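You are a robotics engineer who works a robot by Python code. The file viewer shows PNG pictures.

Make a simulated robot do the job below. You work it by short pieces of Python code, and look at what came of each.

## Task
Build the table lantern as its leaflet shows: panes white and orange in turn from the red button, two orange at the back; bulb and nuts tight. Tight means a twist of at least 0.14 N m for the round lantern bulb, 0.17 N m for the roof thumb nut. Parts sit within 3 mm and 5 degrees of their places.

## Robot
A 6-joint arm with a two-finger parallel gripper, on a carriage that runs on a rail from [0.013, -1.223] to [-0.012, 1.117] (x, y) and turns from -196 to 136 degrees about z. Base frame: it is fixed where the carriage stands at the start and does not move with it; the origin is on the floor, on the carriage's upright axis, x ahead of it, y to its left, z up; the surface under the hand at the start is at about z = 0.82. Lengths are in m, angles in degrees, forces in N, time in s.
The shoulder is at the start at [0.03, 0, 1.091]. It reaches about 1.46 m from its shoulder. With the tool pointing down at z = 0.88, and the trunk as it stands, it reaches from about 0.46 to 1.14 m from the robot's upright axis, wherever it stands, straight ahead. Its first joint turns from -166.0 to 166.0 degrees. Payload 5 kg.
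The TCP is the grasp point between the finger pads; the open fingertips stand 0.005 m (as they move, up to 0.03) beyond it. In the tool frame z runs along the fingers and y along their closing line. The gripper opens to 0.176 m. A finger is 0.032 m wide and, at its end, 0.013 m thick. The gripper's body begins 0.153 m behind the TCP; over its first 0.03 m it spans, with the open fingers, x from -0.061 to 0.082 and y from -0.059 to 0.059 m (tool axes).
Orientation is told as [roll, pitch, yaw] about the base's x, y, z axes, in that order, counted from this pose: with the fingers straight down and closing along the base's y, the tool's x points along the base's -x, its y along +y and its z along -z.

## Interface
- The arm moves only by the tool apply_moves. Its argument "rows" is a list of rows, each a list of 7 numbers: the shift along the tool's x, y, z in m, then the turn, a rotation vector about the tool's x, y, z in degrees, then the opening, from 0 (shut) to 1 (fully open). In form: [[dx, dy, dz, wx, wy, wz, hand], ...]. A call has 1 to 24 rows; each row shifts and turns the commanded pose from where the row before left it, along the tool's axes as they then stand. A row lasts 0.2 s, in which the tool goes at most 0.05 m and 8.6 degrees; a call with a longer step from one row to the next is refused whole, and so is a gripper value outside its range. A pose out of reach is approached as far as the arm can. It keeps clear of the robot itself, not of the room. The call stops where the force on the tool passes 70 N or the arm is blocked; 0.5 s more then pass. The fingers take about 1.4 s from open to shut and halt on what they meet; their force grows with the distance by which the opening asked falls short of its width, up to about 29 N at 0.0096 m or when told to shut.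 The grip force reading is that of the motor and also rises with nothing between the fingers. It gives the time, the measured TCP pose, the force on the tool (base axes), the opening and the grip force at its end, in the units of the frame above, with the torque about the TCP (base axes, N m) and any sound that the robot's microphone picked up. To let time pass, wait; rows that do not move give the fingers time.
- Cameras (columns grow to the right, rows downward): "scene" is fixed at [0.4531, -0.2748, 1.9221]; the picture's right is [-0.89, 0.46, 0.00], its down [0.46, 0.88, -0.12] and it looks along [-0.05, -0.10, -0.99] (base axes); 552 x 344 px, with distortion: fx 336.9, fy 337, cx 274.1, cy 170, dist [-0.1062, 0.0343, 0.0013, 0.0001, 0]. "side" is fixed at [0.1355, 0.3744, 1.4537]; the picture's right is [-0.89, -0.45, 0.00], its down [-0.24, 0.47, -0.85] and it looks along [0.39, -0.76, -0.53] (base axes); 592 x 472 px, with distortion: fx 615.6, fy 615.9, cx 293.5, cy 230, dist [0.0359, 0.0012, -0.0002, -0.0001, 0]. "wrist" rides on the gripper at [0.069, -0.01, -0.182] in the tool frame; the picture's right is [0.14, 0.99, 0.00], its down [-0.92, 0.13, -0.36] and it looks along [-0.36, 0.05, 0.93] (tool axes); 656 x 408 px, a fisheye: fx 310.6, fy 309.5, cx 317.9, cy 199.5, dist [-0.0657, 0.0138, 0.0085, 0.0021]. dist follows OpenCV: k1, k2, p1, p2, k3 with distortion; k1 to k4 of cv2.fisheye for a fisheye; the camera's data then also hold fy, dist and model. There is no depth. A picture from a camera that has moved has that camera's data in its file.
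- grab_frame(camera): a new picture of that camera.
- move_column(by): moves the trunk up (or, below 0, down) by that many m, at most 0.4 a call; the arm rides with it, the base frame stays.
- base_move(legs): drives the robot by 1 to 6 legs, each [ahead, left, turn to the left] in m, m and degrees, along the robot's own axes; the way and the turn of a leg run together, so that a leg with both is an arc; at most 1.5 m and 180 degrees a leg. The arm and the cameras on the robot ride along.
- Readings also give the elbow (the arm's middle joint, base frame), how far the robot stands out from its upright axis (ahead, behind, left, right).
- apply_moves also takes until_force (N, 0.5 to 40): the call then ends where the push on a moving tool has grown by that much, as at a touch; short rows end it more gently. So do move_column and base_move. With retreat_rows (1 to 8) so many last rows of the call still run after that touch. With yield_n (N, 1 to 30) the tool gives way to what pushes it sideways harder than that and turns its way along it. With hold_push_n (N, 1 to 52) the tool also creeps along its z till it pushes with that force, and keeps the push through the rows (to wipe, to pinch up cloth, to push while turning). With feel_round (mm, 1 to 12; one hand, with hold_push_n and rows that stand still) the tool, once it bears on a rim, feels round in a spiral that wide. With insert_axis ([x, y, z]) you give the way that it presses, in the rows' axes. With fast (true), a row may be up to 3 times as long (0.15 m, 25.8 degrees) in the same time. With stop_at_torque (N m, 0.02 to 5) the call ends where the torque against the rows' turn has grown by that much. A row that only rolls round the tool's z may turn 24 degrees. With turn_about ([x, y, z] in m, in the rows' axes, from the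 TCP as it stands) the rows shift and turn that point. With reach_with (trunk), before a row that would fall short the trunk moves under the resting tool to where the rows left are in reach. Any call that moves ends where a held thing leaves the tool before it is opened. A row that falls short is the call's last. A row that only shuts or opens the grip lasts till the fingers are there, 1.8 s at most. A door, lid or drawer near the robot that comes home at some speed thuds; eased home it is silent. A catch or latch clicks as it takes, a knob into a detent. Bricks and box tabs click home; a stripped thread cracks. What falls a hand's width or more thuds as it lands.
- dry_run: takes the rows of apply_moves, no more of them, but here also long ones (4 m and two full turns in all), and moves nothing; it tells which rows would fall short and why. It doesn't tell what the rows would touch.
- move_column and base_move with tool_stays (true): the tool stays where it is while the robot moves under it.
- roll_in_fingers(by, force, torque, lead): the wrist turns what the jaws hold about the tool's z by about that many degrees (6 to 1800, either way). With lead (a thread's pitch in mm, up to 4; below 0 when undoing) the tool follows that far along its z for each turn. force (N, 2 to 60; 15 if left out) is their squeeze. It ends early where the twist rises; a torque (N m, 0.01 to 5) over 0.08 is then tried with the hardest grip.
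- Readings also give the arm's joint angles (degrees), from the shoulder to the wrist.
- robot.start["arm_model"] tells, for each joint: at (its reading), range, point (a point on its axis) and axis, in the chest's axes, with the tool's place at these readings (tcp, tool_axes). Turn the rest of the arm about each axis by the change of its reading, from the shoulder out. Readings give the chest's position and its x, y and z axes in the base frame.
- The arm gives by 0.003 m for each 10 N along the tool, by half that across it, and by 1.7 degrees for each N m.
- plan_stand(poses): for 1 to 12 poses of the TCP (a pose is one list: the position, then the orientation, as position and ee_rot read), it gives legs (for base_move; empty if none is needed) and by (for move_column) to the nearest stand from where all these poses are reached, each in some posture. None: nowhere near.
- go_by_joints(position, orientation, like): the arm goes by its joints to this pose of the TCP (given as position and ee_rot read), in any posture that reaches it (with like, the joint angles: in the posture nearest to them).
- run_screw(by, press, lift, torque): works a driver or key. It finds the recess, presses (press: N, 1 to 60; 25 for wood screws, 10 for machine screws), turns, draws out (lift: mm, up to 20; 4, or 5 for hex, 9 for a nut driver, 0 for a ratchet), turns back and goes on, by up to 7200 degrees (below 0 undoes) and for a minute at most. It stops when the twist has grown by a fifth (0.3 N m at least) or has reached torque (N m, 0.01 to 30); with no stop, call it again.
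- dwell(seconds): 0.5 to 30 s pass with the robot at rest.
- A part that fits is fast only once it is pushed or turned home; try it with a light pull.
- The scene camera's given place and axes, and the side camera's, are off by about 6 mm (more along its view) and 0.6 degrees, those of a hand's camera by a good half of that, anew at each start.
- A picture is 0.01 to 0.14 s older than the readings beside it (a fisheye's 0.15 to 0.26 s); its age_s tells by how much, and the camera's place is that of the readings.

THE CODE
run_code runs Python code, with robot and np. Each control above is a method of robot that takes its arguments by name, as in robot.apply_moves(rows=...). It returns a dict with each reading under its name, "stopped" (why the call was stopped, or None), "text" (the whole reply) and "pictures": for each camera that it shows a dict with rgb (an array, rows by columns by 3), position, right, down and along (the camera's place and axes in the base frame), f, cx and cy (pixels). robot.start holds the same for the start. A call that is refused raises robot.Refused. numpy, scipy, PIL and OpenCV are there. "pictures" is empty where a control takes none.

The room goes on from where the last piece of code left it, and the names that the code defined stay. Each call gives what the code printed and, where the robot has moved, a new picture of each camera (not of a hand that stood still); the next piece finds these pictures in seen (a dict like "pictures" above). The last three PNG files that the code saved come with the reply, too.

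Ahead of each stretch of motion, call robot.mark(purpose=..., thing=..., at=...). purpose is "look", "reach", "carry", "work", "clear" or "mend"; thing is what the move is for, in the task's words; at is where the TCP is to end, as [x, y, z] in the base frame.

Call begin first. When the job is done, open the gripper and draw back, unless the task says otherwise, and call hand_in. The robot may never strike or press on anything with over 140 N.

Request:
begin()

```text
The code runs in /workdir/runs/start0.
time: 0.0
position: [0.6419, -0.5877, 1.1482]
ee_rot: [0.0, 0.0, 0.1]
contact_force: [0.0, -0.2, -0.6]
wrist_torque: [0.01, -0.01, 0.02]
gripper_width: 0.176
grip_force: 0.2
joint angles: [43.8, 33.1, 0.0, 78.1, 0.0, 68.8, -43.8]
elbow: [0.3136, -0.2728, 1.6103]
trunk travel left (down, up): [-0.058, 0.292]
robot x, y, heading: [-0.0022, -0.0009, 0.1]
stands out: [0.708, 0.247, 1.348, 1.454]
chest position: [-0.0001, -0.0002, 1.0914]
chest axes: [[1.0, 0.0, 0.0], [0.0, 1.0, 0.0], [0.0, 0.0, 1.0]]
at 0 s; pictures: scene, wrist, side
```

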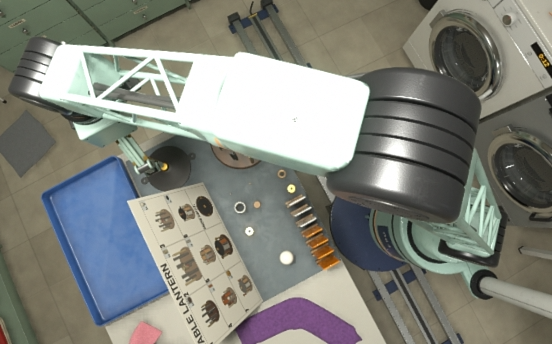

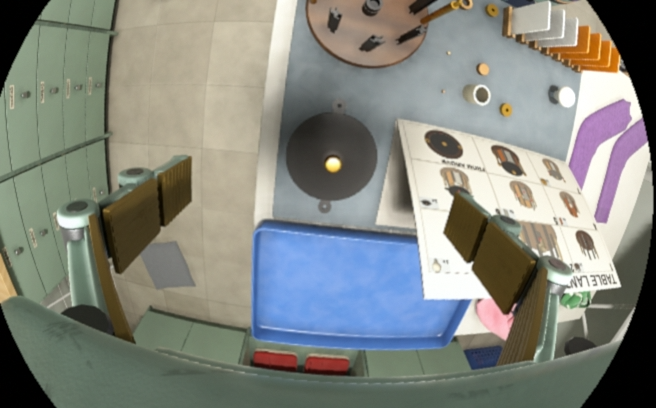

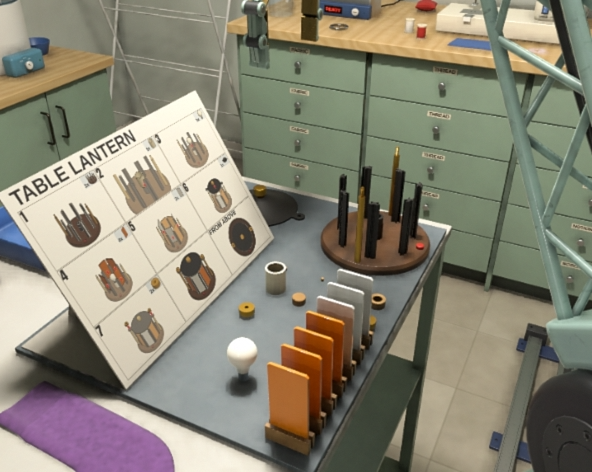

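```python
import cv2, json
from PIL import Image
print(robot.start.keys())
for k,v in robot.start.items():
    if k not in('pictures',): print(k, v)
P=robot.start['pictures']
for c in P:
    print(c,{k:(v if k!='rgb' else v.shape) for k,v in P[c].items()})
def up(img,box,s,name):
    x0,y0,x1,y1=box
    im=cv2.resize(np.ascontiguousarray(img[y0:y1,x0:x1]),None,fx=s,fy=s,interpolation=cv2.INTER_CUBIC)
    Image.fromarray(im).save(name)
up(P['side']['rgb'],(0,80,300,400),4,'a.png')
up(P['side']['rgb'],(200,130,470,470),4,'b.png')
up(P['scene']['rgb'],(110,120,370,344),5,'c.png')
```

```text
dict_keys(['stopped', 'text', 'time', 'position', 'ee_rot', 'contact_force', 'wrist_torque', 'gripper_width', 'grip_force', 'joint angles', 'elbow', 'trunk travel left (down, up)', 'robot x, y, heading', 'stands out', 'chest position', 'chest axes', 'pictures', 'arm_model'])
stopped None
text time: 0.0
position: [0.6419, -0.5877, 1.1482]
ee_rot: [0.0, 0.0, 0.1]
contact_force: [0.0, -0.2, -0.6]
wrist_torque: [0.01, -0.01, 0.02]
gripper_width: 0.176
grip_force: 0.2
joint angles: [43.8, 33.1, 0.0, 78.1, 0.0, 68.8, -43.8]
elbow: [0.3136, -0.2728, 1.6103]
trunk travel left (down, up): [-0.058, 0.292]
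robot x, y, heading: [-0.0022, -0.0009, 0.1]
stands out: [0.708, 0.247, 1.348, 1.454]
chest position: [-0.0001, -0.0002, 1.0914]
chest axes: [[1.0, 0.0, 0.0], [0.0, 1.0, 0.0], [0.0, 0.0, 1.0]]
time 0.0
position [0.6419, -0.5877, 1.1482]
ee_rot [0.0, 0.0, 0.1]
contact_force [0.0, -0.2, -0.6]
wrist_torque [0.01, -0.01, 0.02]
gripper_width 0.176
grip_force 0.2
joint angles [43.8, 33.1, 0.0, 78.1, 0.0, 68.8, -43.8]
elbow [0.3136, -0.2728, 1.6103]
trunk travel left (down, up) [-0.058, 0.292]
robot x, y, heading [-0.0022, -0.0009, 0.1]
stands out [0.708, 0.247, 1.348, 1.454]
chest position [-0.0001, -0.0002, 1.0914]
chest axes [[1.0, 0.0, 0.0], [0.0, 1.0, 0.0], [0.0, 0.0, 1.0]]
arm_model {'at': [43.81, 33.14, 0.0, 78.08, 0.0, 68.78, -43.81], 'range': [[-164.0, 164.0], [-84.0, 118.0], [0.0, 0.0], [2.0, 147.0], [-164.0, 164.0], [-115.0, 115.0], [-172.0, 172.0]], 'point': [[0.03, 0.0, -0.178], [0.03, 0.0, 0.0], [0.1069, -0.0737, 0.1632], [0.3135, -0.2719, 0.5194], [0.4265, -0.3803, 0.5068], [0.6417, -0.5867, 0.3911], [0.6417, -0.5867, 0.3211]], 'axis': [[0.0, 0.0, -1.0], [0.6922, 0.7217, 0.0], [0.0, 0.0, 0.0], [0.6922, 0.7217, 0.0], [0.6728, -0.6453, -0.3619], [0.6922, 0.7217, 0.0], [0.0, -0.0001, -1.0]], 'slides': [False, False, False, False, False, False, False], 'tcp': [0.6417, -0.5867, 0.0581], 'tool_axes': [[-1.0, -0.0001, 0.0], [-0.0001, 1.0, -0.0001], [0.0, -0.0001, -1.0]]}
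scene {'position': array([ 0.4531, -0.2748,  1.9221]), 'right': array([-0.8881,  0.4597,  0.    ]), 'down': array([ 0.4565,  0.882 , -0.1173]), 'along': array([-0.0539, -0.1042, -0.9931]), 'f': 336.9, 'cx': 274.1, 'cy': 170.0, 'fy': 337.0, 'dist': array([-1.062e-01,  3.430e-02,  1.300e-03,  1.000e-04,  0.000e+00]), 'model': 'radial', 'age_s': 0.026, 'rgb': (344, 552, 3)}
wrist {'position': array([ 0.5746, -0.5951,  1.3317]), 'right': array([-1.362e-01,  9.907e-01,  3.000e-04]), 'down': array([0.9234, 0.1268, 0.3624]), 'along': array([ 0.359 ,  0.0496, -0.932 ]), 'f': 310.6, 'cx': 317.9, 'cy': 199.5, 'fy': 309.5, 'dist': array([-0.0657,  0.0138,  0.0085,  0.0021]), 'model': 'fisheye', 'age_s': 0.246, 'rgb': (408, 656, 3)}
side {'position': array([0.1355, 0.3744, 1.4537]), 'right': array([-0.8912, -0.4536,  0.    ]), 'down': array([-0.2389,  0.4693, -0.8501]), 'along': array([ 0.3856, -0.7576, -0.5266]), 'f': 615.6, 'cx': 293.5, 'cy': 230.0, 'fy': 615.9, 'dist': array([ 0.0359,  0.0012, -0.0002, -0.0001,  0.    ]), 'model': 'radial', 'age_s': 0.036, 'rgb': (472, 592, 3)}
at 0 s; pictures: a.png, b.png, c.png
```

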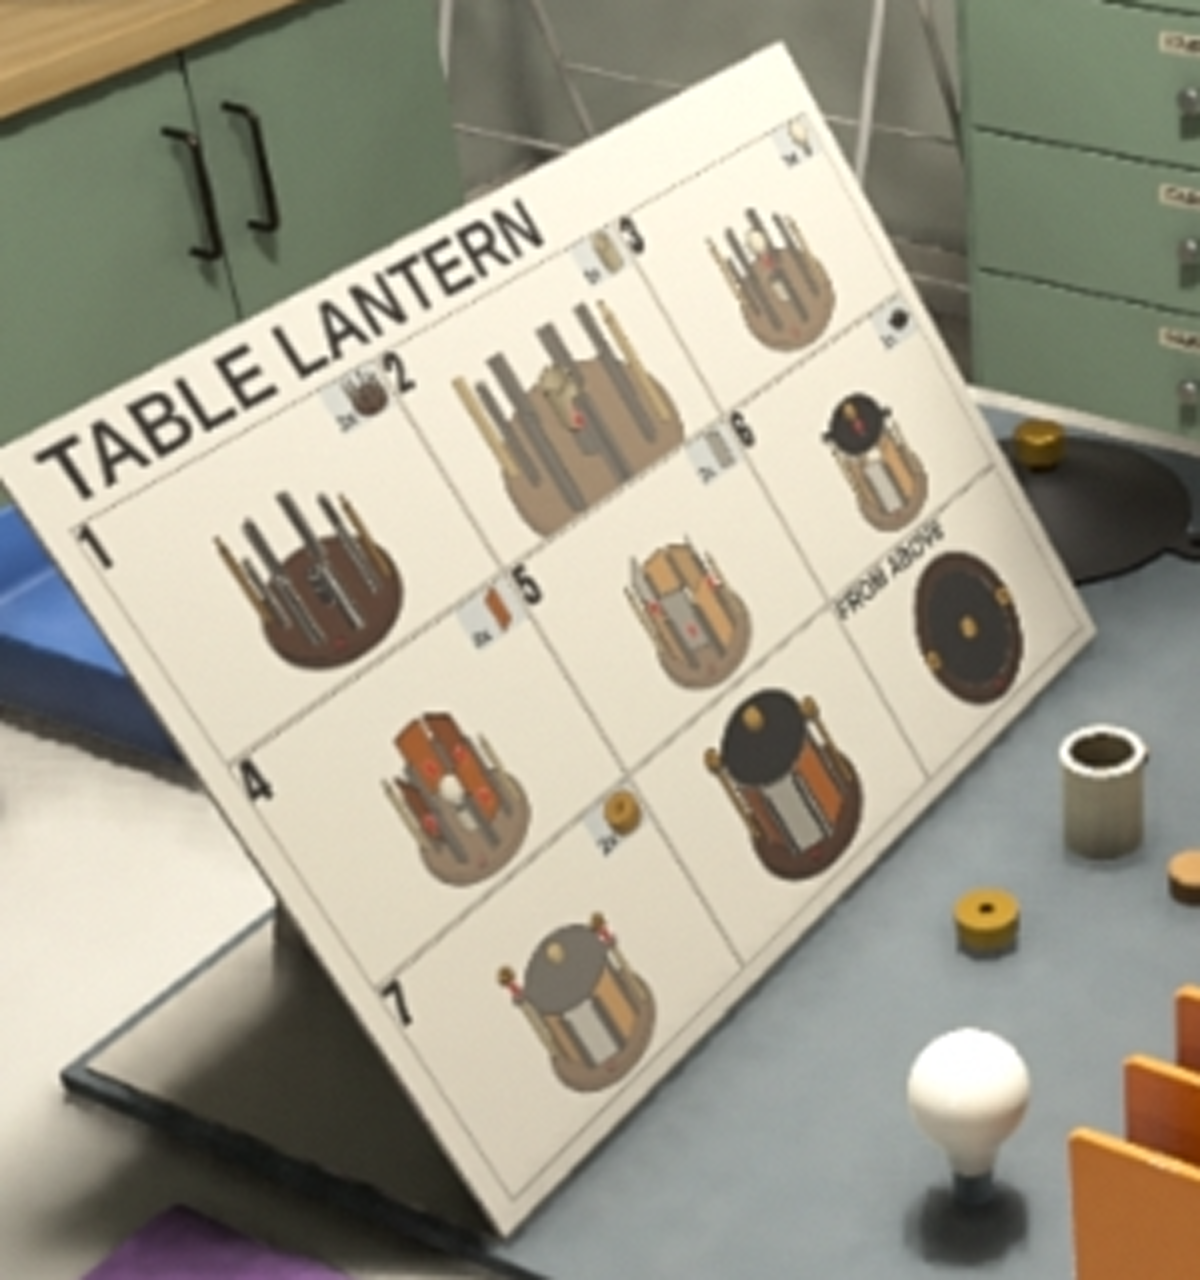

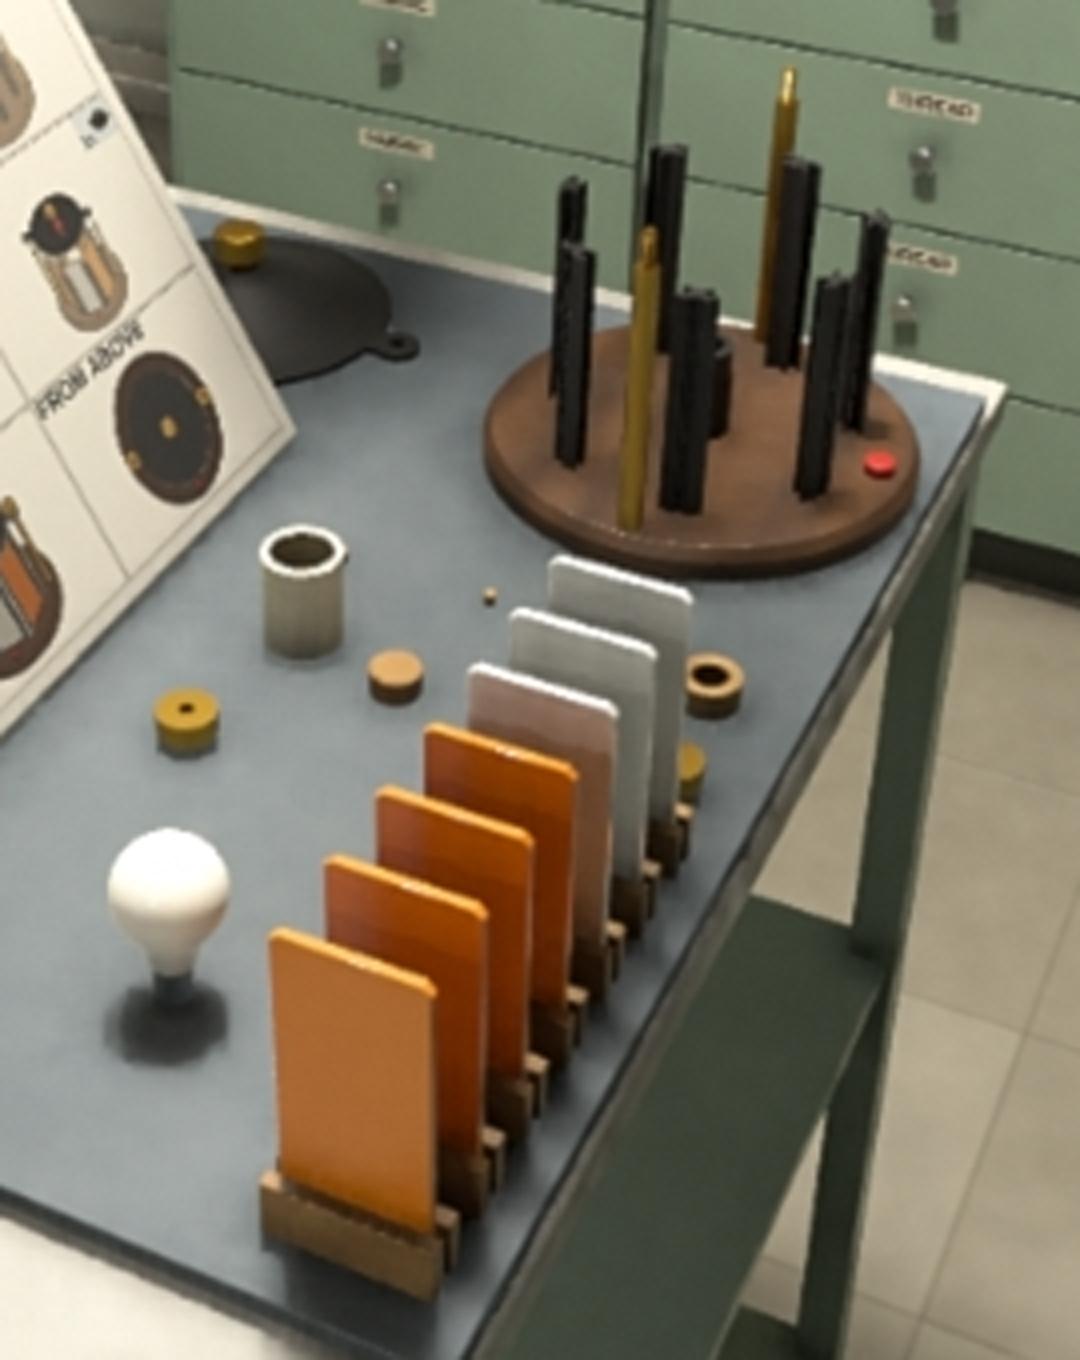

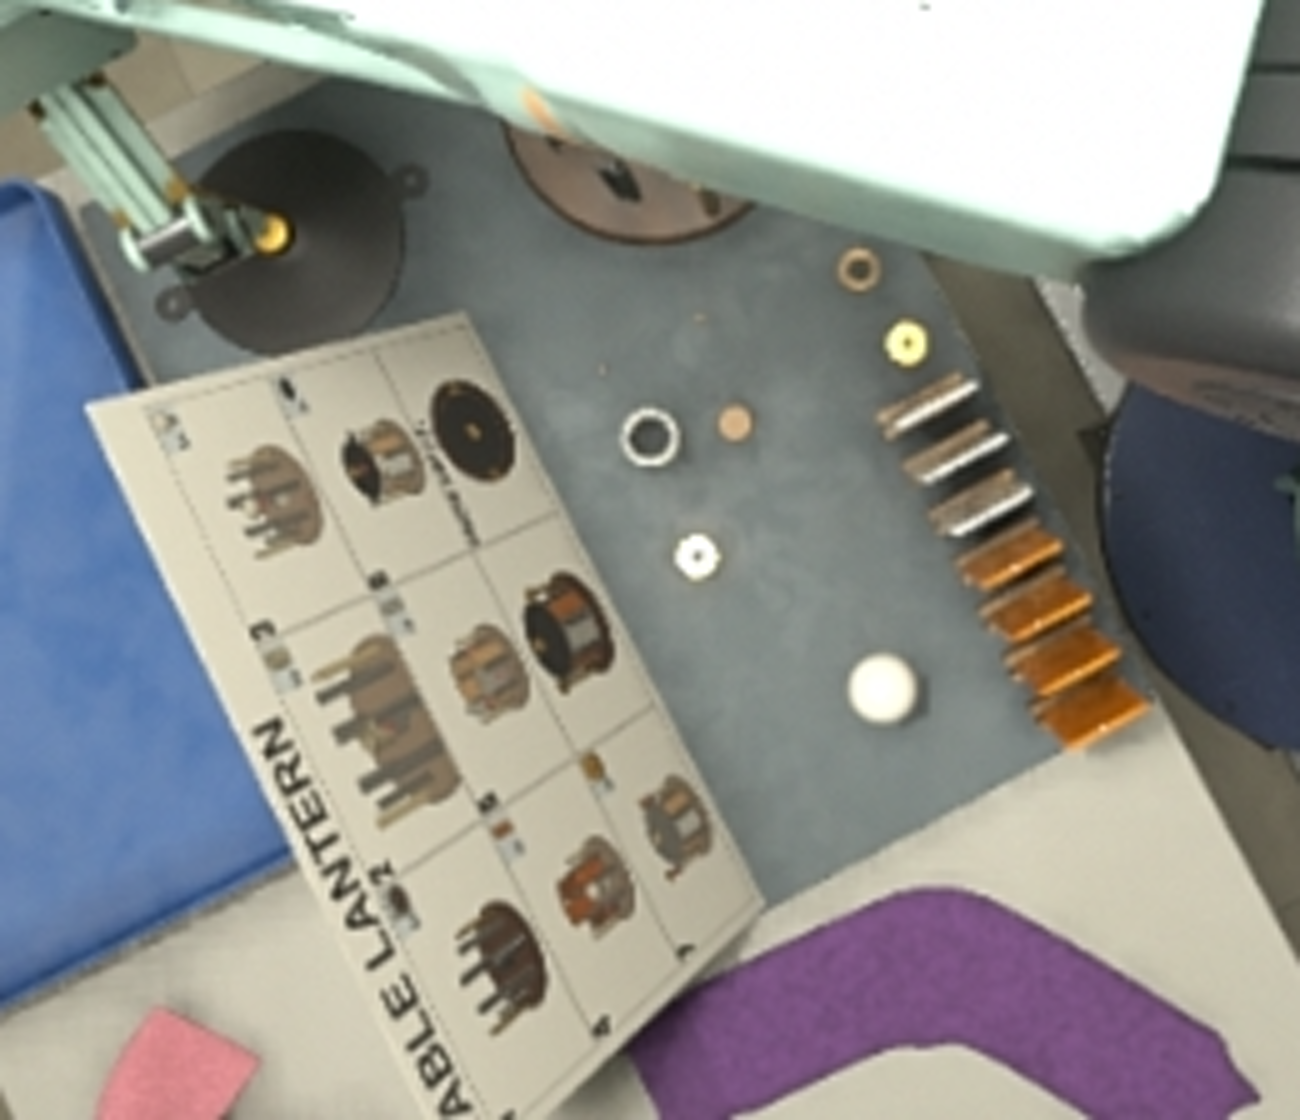

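```python
from scipy.spatial.transform import Rotation as Rot
from scipy.optimize import least_squares
def Kmat(c): return np.array([[c['f'],0,c['cx']],[0,c['fy'],c['cy']],[0,0,1.]])
def Rcam(c): return np.array([c['right'],c['down'],c['along']],float)
def proj(c,X):
    X=np.atleast_2d(np.array(X,float)); Y=(X-c['position'])@Rcam(c).T
    d=np.array(c['dist'],float)
    if c['model']=='fisheye':
        r=np.hypot(Y[:,0],Y[:,1]); th=np.arctan2(r,Y[:,2])
        td=th*(1+d[0]*th**2+d[1]*th**4+d[2]*th**6+d[3]*th**8)
        s=td/np.maximum(r,1e-12); x=Y[:,0]*s;y=Y[:,1]*s
    else:
        a=Y[:,0]/Y[:,2];b=Y[:,1]/Y[:,2];r2=a*a+b*b
        k=1+d[0]*r2+d[1]*r2**2+d[4]*r2**3
        x=a*k+2*d[2]*a*b+d[3]*(r2+2*a*a); y=b*k+d[2]*(r2+2*b*b)+2*d[3]*a*b
    return np.c_[x*c['f']+c['cx'],y*c['fy']+c['cy']]
def ray(c,uv):
    uv=np.array(uv,float).reshape(-1,1,2); d=np.array(c['dist'],float)
    if c['model']=='fisheye': n=cv2.fisheye.undistortPoints(uv,Kmat(c),d.reshape(4,1))
    else: n=cv2.undistortPointsIter(uv,Kmat(c),d,None,None,(3,100,1e-9)) if hasattr(cv2,'undistortPointsIter') else cv2.undistortPoints(uv,Kmat(c),d)
    n=np.c_[n.reshape(-1,2),np.ones(len(uv))]@Rcam(c)
    return n/np.linalg.norm(n,axis=1,keepdims=True)
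def onz(c,uv,z):
    r=ray(c,uv); return c['position']+r*((z-c['position'][2])/r[:,2:3])
def tri(obs):
    A=np.zeros((3,3));b=np.zeros(3)
    for c,uv in obs:
        r=ray(c,uv)[0];M=np.eye(3)-np.outer(r,r);A+=M;b+=M@c['position']
    X=np.linalg.solve(A,b)
    return X,[np.round(proj(c,X)[0]-uv,1) for c,uv in obs]
def avg(cam,n=8):
    fr=[]
    for i in range(n):
        r=robot.grab_frame(camera=cam); p=r['pictures'][cam]; fr.append(p['rgb'].astype(float))
    p=dict(p); p['rgb']=np.clip(np.mean(fr,0)+.5,0,255).astype(np.uint8); return p
r=robot.grab_frame(camera='side'); print(r.keys(), r['text'])
S0=avg('side');C0=avg('scene');W0=avg('wrist')
np.set_printoptions(precision=4,suppress=True,linewidth=150)
src=np.float32([[-3,193],[195,90],[274,237],[126,389]])
H=cv2.getPerspectiveTransform(src,np.float32([[0,0],[1400,0],[1400,1050],[0,1050]]))
Image.fromarray(cv2.warpPerspective(S0['rgb'],H,(1400,1050),flags=cv2.INTER_CUBIC)).save('a.png')
up(W0['rgb'],(270,0,640,310),4,'b.png')
up(S0['rgb'],(310,135,450,285),8,'c.png')
```

```text
dict_keys(['stopped', 'text', 'taken', 'pictures']) taken
at 0 s; pictures: a.png, b.png, c.png
```

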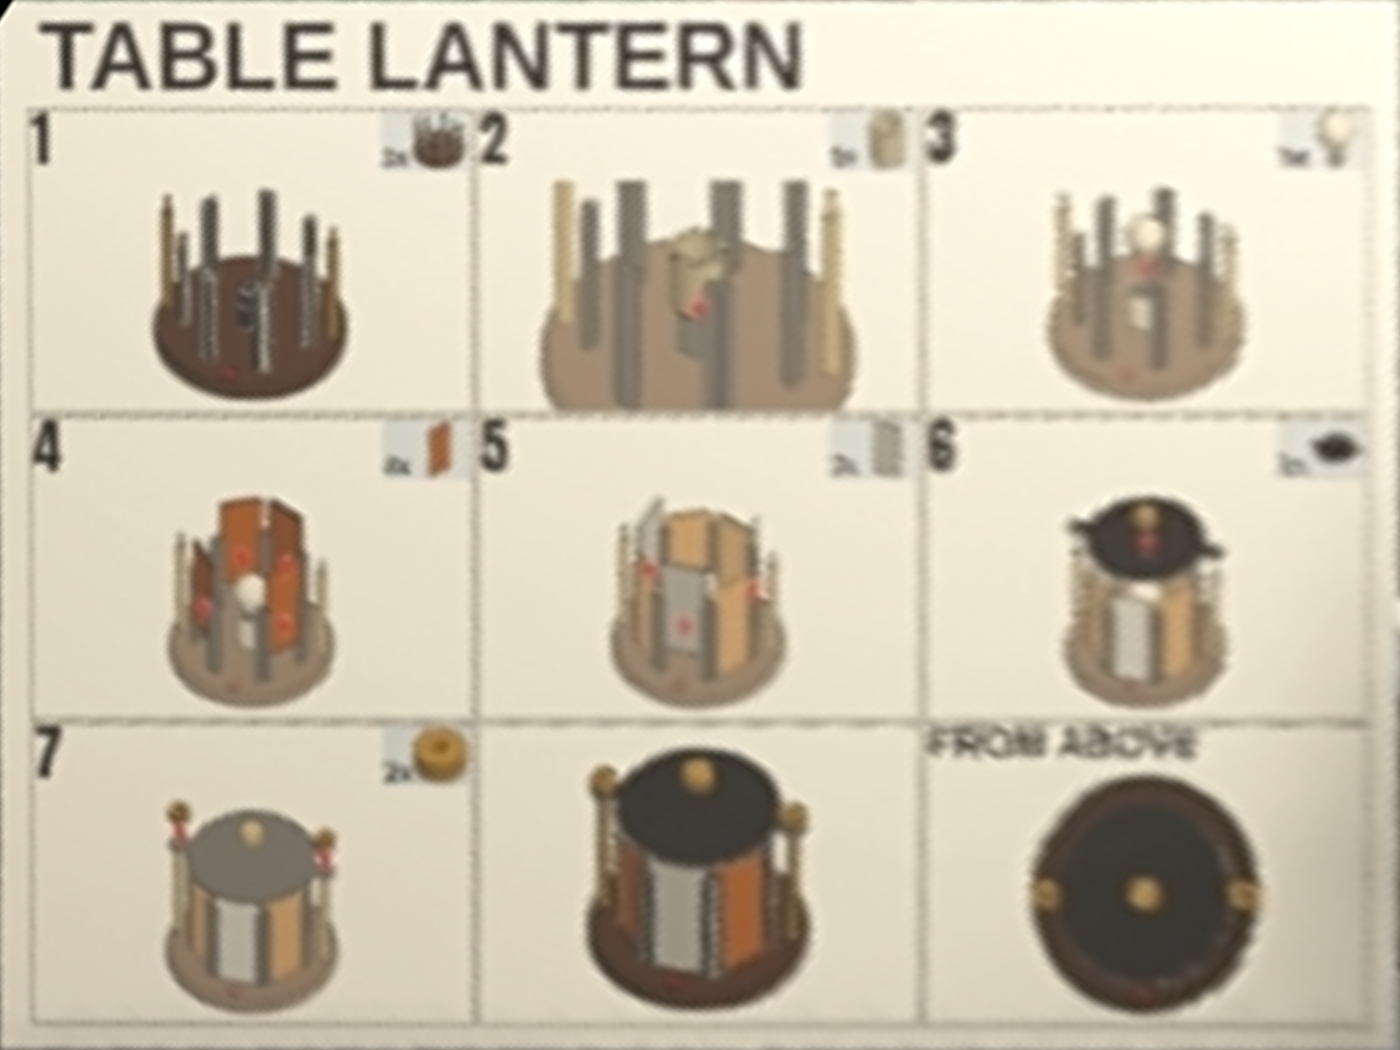

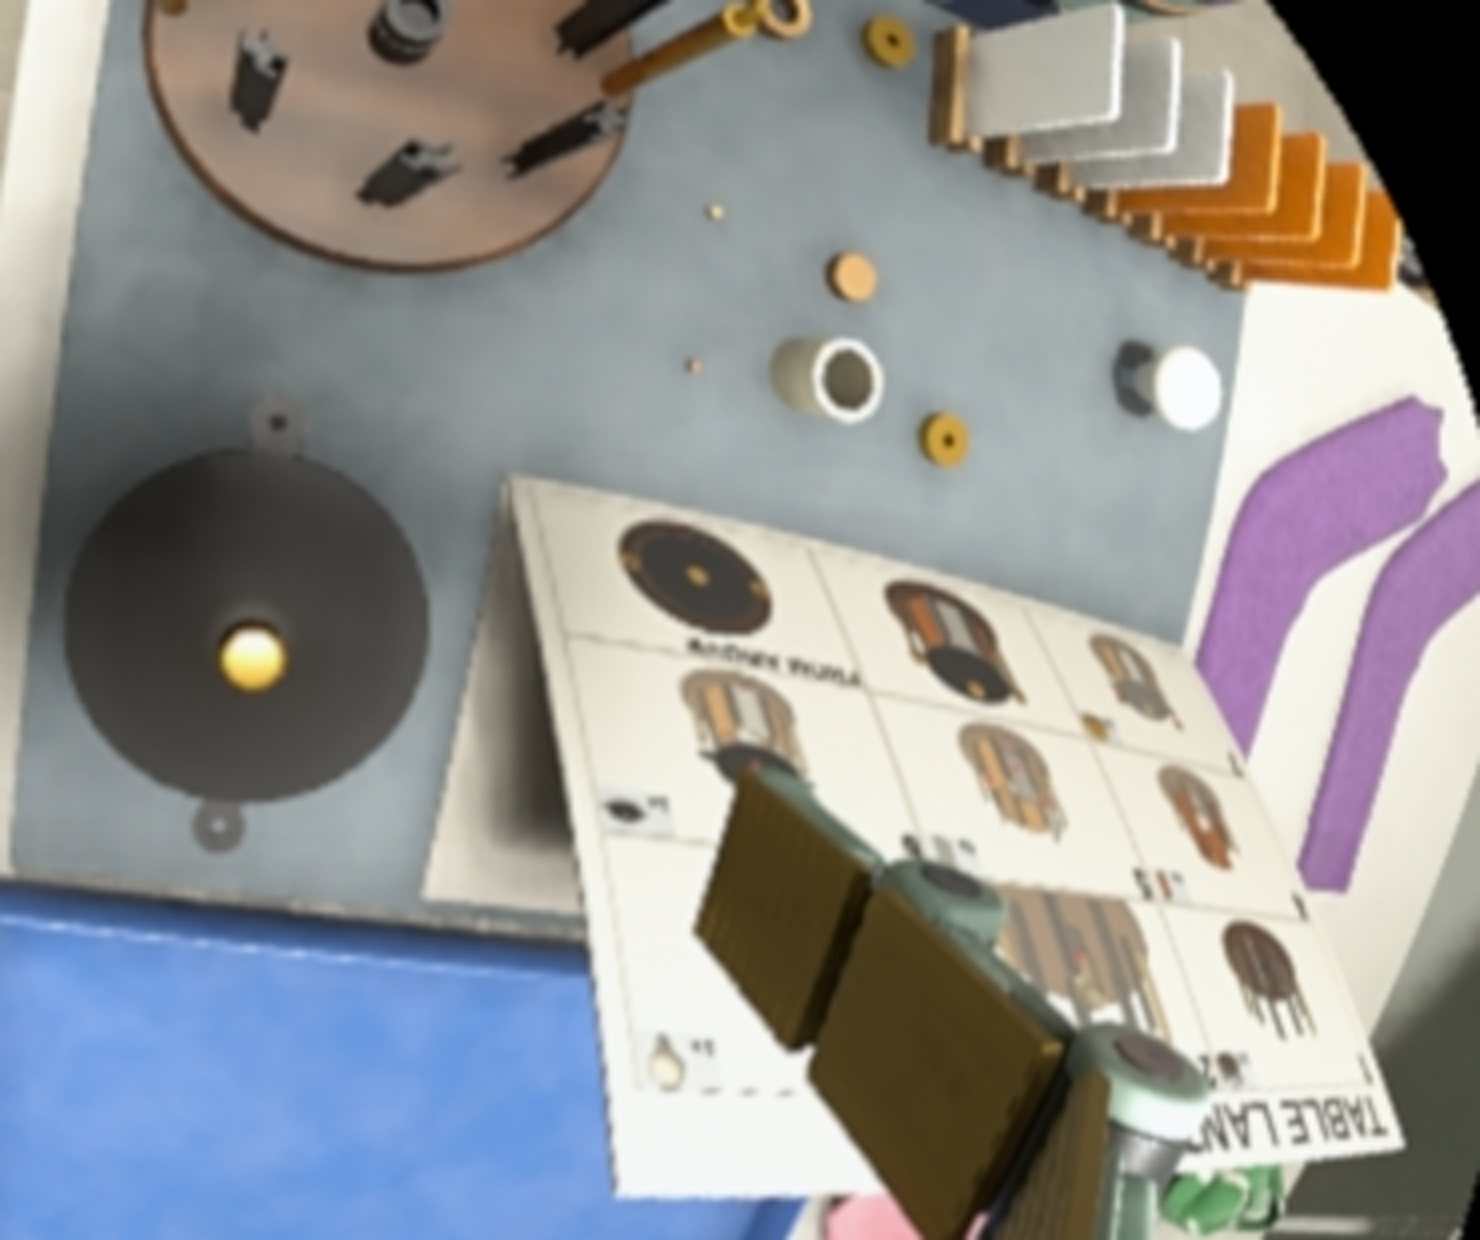

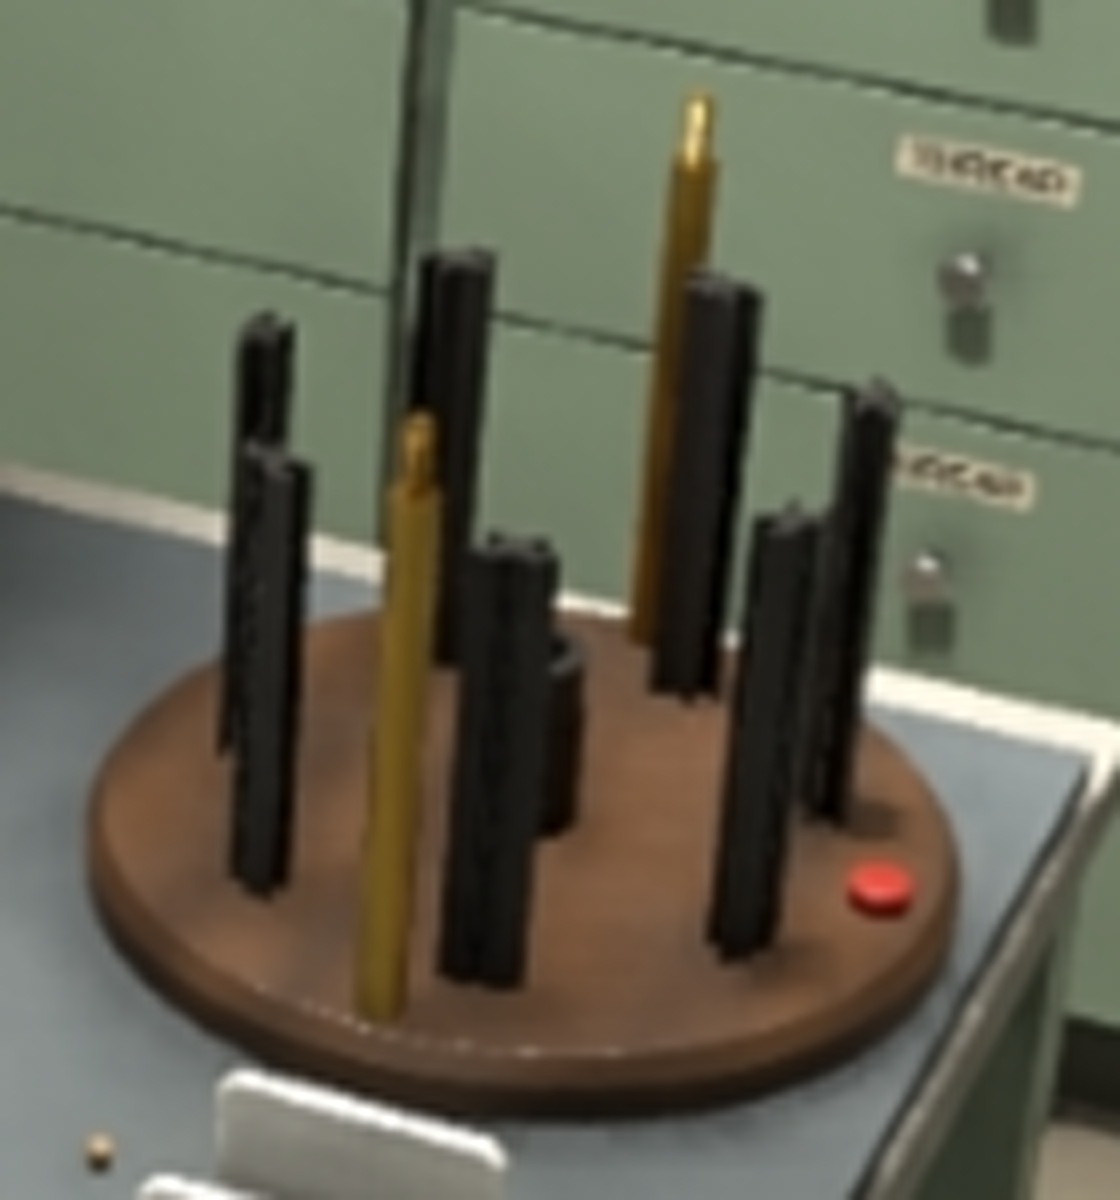

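```python
H2=np.array([[3,0,-470*3],[0,3,-100*3],[0,0,1]])@H
Image.fromarray(cv2.warpPerspective(S0['rgb'],H2,(1400,1000),flags=cv2.INTER_LANCZOS4)).save('a.png')
up(S0['rgb'],(215,245,335,395),8,'b.png')
up(W0['rgb'],(340,0,530,125),8,'c.png')
pts={'sleeve_top':((275.9,268.2),(240.0,207.3),(481.8,94.7)),
'nutA':((246.6,307.1),(249.5,231.0),(506.8,110)),
'disc':((299,296.5),(257,204.6),(483.8,69)),
'ring':((378.3,298.8),(281.8,173.8),(466.5,3)),
'bulb':((242.3,351.8),(286.6,257.6),(566.8,96.5)),
'knob':((260,188),(164.3,166.6),(333.2,164.4)),
'ear':((299.2,216.1),(192,156.2),(339.5,105.8)),
'crumb':((322.4,279.1),(249.8,183.6),(448.7,52.7))}
for k,(s,c,w) in pts.items():
    o=[(S0,np.array(s)-.4),(C0,np.array(c)-.4),(W0,np.array(w)-.4)]
    print(k,*tri(o), tri(o[::2])[0])
```

```text
sleeve_top [ 0.5353 -0.3343  0.8791] [array([-3.6, -0.4]), array([ 2. , -2.1]), array([-0.1,  1.8])] [ 0.5309 -0.3355  0.8792]
nutA [ 0.5449 -0.2566  0.8509] [array([-3.5, -0.1]), array([ 1.8, -2.2]), array([0.2, 1.9])] [ 0.5408 -0.2585  0.8511]
disc [ 0.4859 -0.3196  0.8487] [array([-3.5, -0.1]), array([ 1.8, -2.3]), array([0.4, 2. ])] [ 0.4816 -0.3215  0.8488]
ring [ 0.3718 -0.3695  0.8499] [array([-4.1, -0.1]), array([ 1.6, -1.8]), array([0.1, 0.7])] [ 0.368  -0.3706  0.8499]
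bulb [ 0.4778 -0.1351  0.8876] [array([-4.3, -0.2]), array([ 1.9, -2.5]), array([0.2, 1.9])] [ 0.4735 -0.1371  0.8877]
knob [ 0.691  -0.5567  0.8826] [array([-2.8, -0.1]), array([ 1.9, -1.9]), array([-0.2,  2. ])] [ 0.6865 -0.5575  0.8835]
ear [ 0.6043 -0.5569  0.8411] [array([-2.9, -0.1]), array([ 1.8, -2. ]), array([0.2, 1.8])] [ 0.6001 -0.5583  0.8414]
crumb [ 0.4764 -0.3893  0.841 ] [array([-3.1, -0.4]), array([ 1.9, -1.9]), array([0.1, 2. ])] [ 0.472  -0.3903  0.8411]
at 0 s; pictures: a.png, b.png, c.png
```

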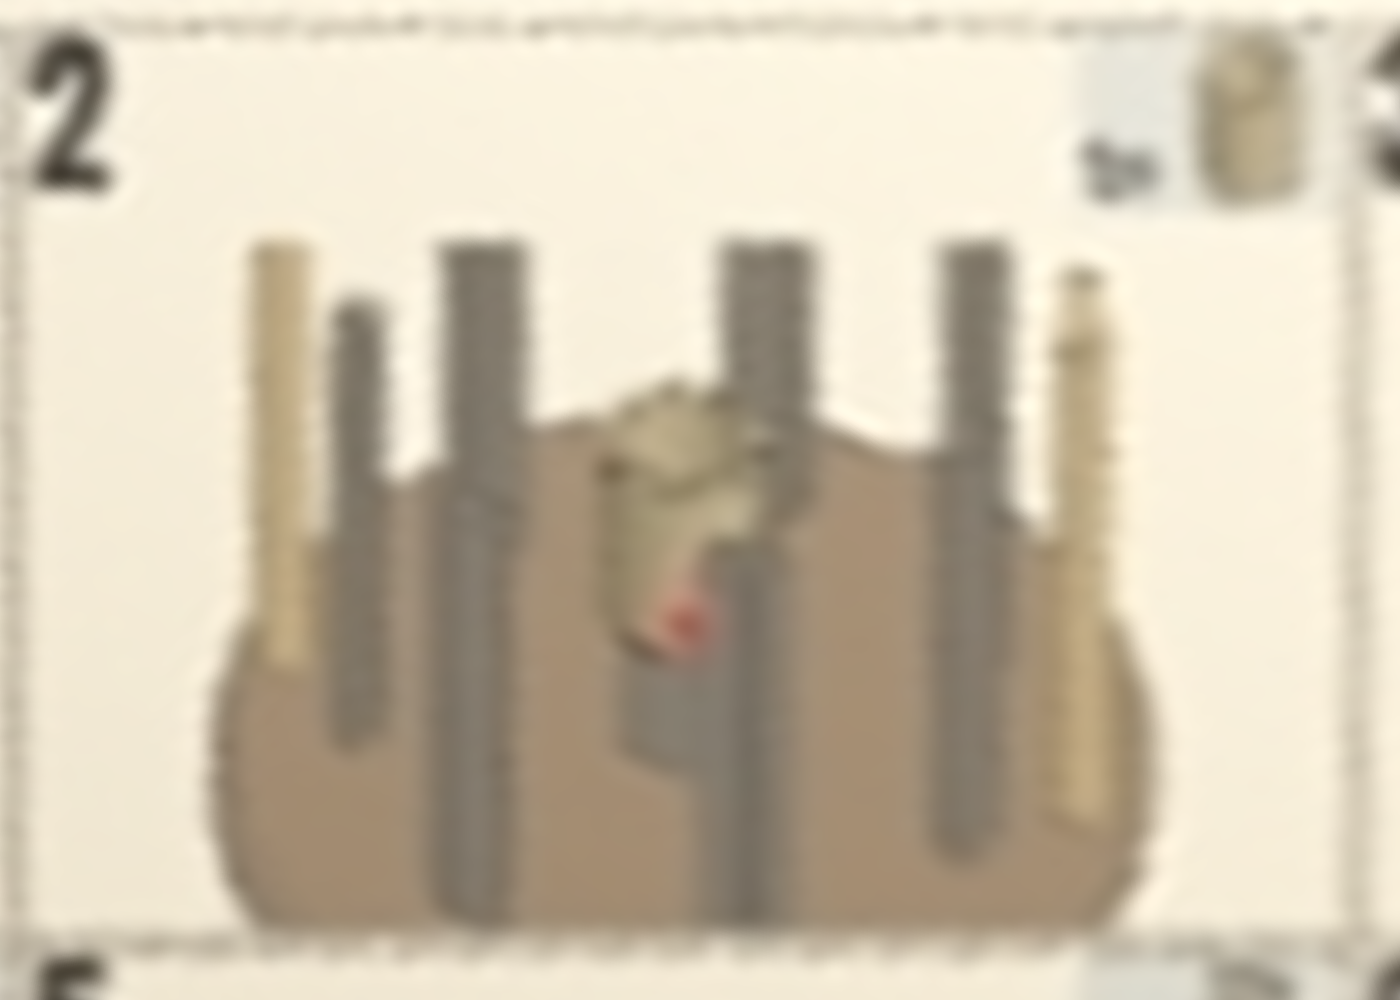

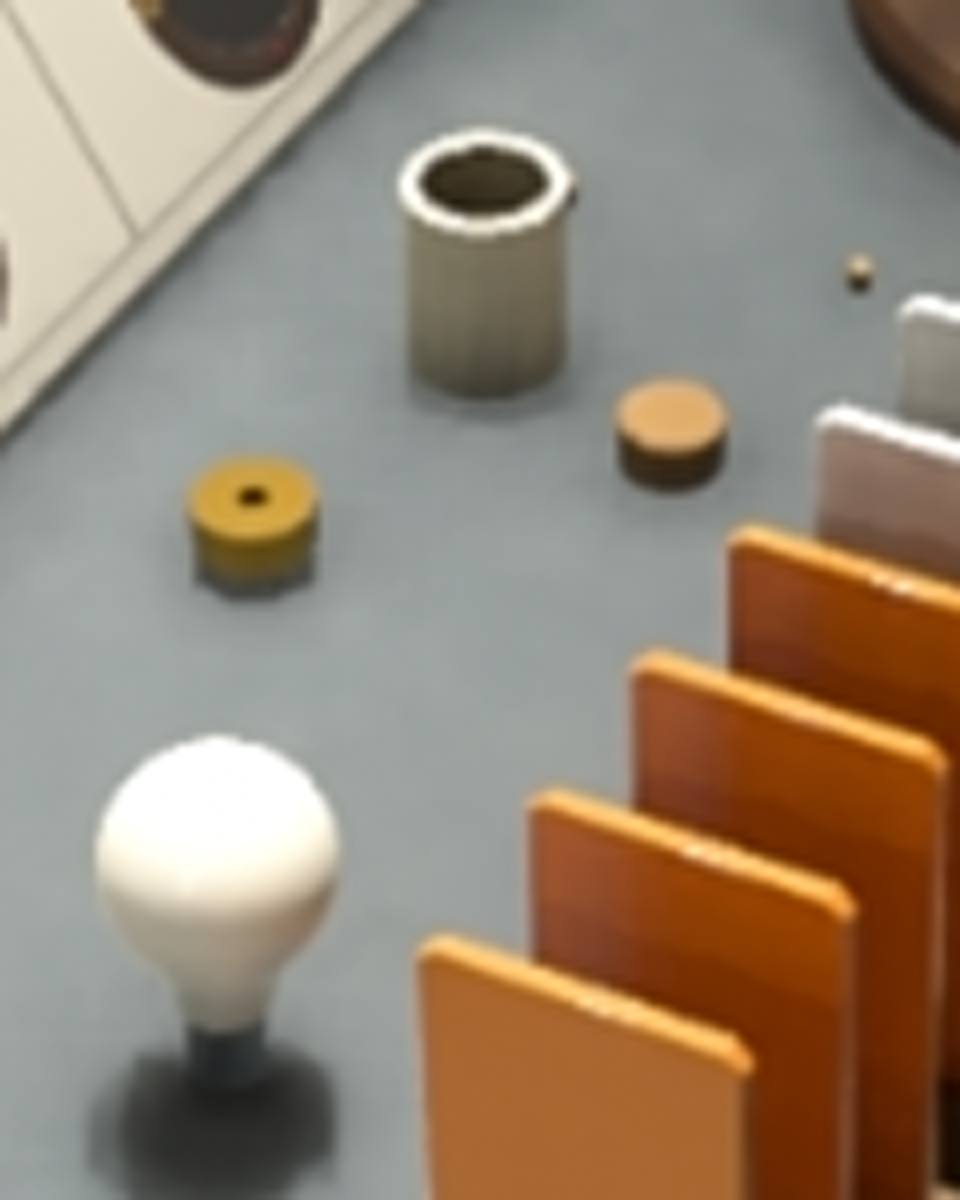

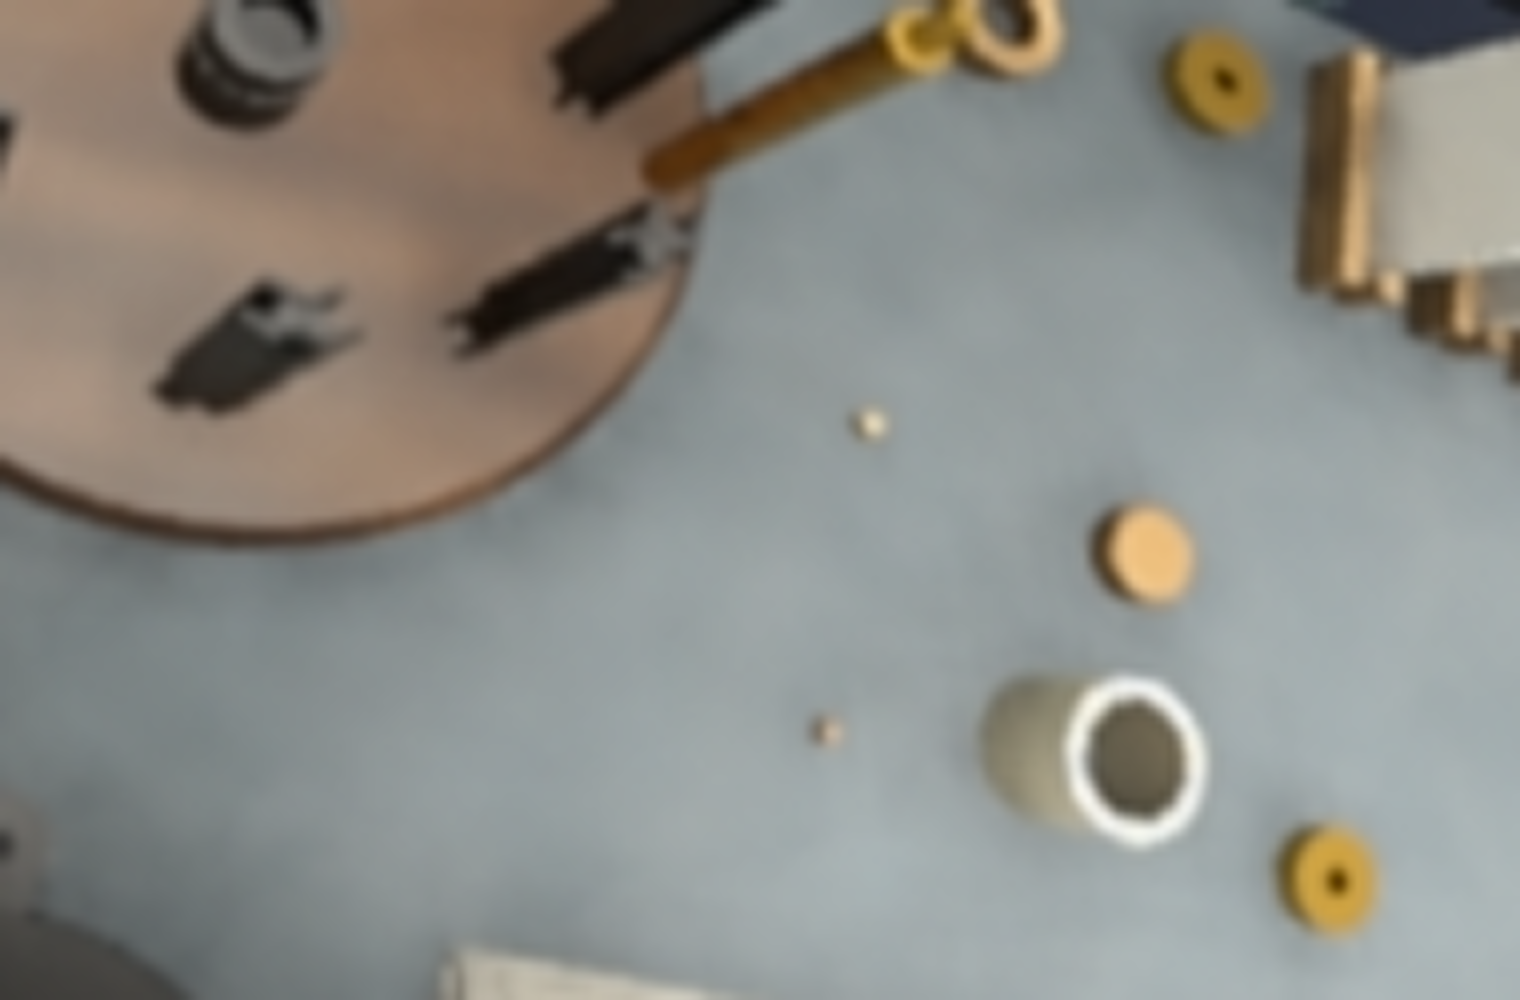

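```python
R0=np.diag([-1.,1,-1])
def Rtool(e): return Rot.from_euler('xyz',e,degrees=True).as_matrix()@R0
st=robot.start
Rt=Rtool(st['ee_rot']);pt=np.array(st['position'])
print('cam in tool',Rt.T@(W0['position']-pt)); print(Rcam(W0)@Rt)
up(W0['rgb'],(30,130,230,360),5,'a.png')
up(W0['rgb'],(420,160,620,390),5,'b.png')
up(S0['rgb'],(220,0,340,90),9,'c.png')
def sp(u,v): return (310+(u+.5)/8-.5,135+(v+.5)/8-.5)
def wp(u,v): return (340+(u+.5)/8-.5,(v+.5)/8-.5)
print('rod foot',tri([(S0,sp(381,1008)),(W0,wp(668,165))]))
print('rod shoulder',tri([(S0,sp(415,490)),(W0,wp(920,40))]))
print('post top',tri([(S0,sp(277,460)),(W0,wp(655,238))]))
print('post top',tri([(S0,sp(266,328)),(W0,wp(297,318))]))
tops=[(277,460),(266,328),(458,260),(724,285),(874,397),(789,520),(510,545)]
T=onz(S0,[sp(*t) for t in tops],0.945);print(T,T.mean(0),np.linalg.norm(T-T.mean(0),axis=1),np.degrees(np.arctan2(*(T-T.mean(0))[:,1::-1].T)))
print(robot.plan_stand(poses=[[.53,-.335,.89,0,0,0],[.475,-.137,.9,0,0,0],[.36,-.07,.95,0,0,0],[.36,-.07,1.1,0,0,0],[.36,-.52,1.1,0,0,90],[.69,-.557,.9,0,0,0]]))
```

```text
cam in tool [ 0.0673 -0.0073 -0.1835]
[[ 0.1345  0.9909 -0.0003]
 [-0.9236  0.1252 -0.3624]
 [-0.3591  0.049   0.932 ]]
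rod foot (array([ 0.432 , -0.4466,  0.8557]), [array([-0.3,  0. ]), array([-0.1, -0.3])])
rod shoulder (array([ 0.4332, -0.4472,  0.9806]), [array([-0.9,  0.1]), array([-0.3, -1.1])])
post top (array([ 0.4761, -0.4805,  0.9611]), [array([-0.7,  0.1]), array([-0.2, -0.9])])
post top (array([ 0.5028, -0.535 ,  0.9615]), [array([-1.2,  0.1]), array([-0.5, -1.6])])
[[ 0.4862 -0.5093  0.945 ]
 [ 0.5133 -0.5668  0.945 ]
 [ 0.4871 -0.6197  0.945 ]
 [ 0.4272 -0.6352  0.945 ]
 [ 0.3794 -0.5965  0.945 ]
 [ 0.3786 -0.5337  0.945 ]
 [ 0.4276 -0.4966  0.945 ]] [ 0.4428 -0.5654  0.945 ] [0.071  0.0706 0.0701 0.0715 0.0706 0.0716 0.0704] [  52.2703   -1.1343  -50.798  -102.5566 -153.828   153.7133  102.4574]
{'stopped': None, 'text': 'legs: [[-0.0016, 0.15, 0.0]]\nby: 0.0', 'legs': [[-0.0016, 0.15, 0.0]], 'by': 0.0, 'pictures': {}}
at 0 s; pictures: scene, wrist, side, a.png, b.png, c.png
```

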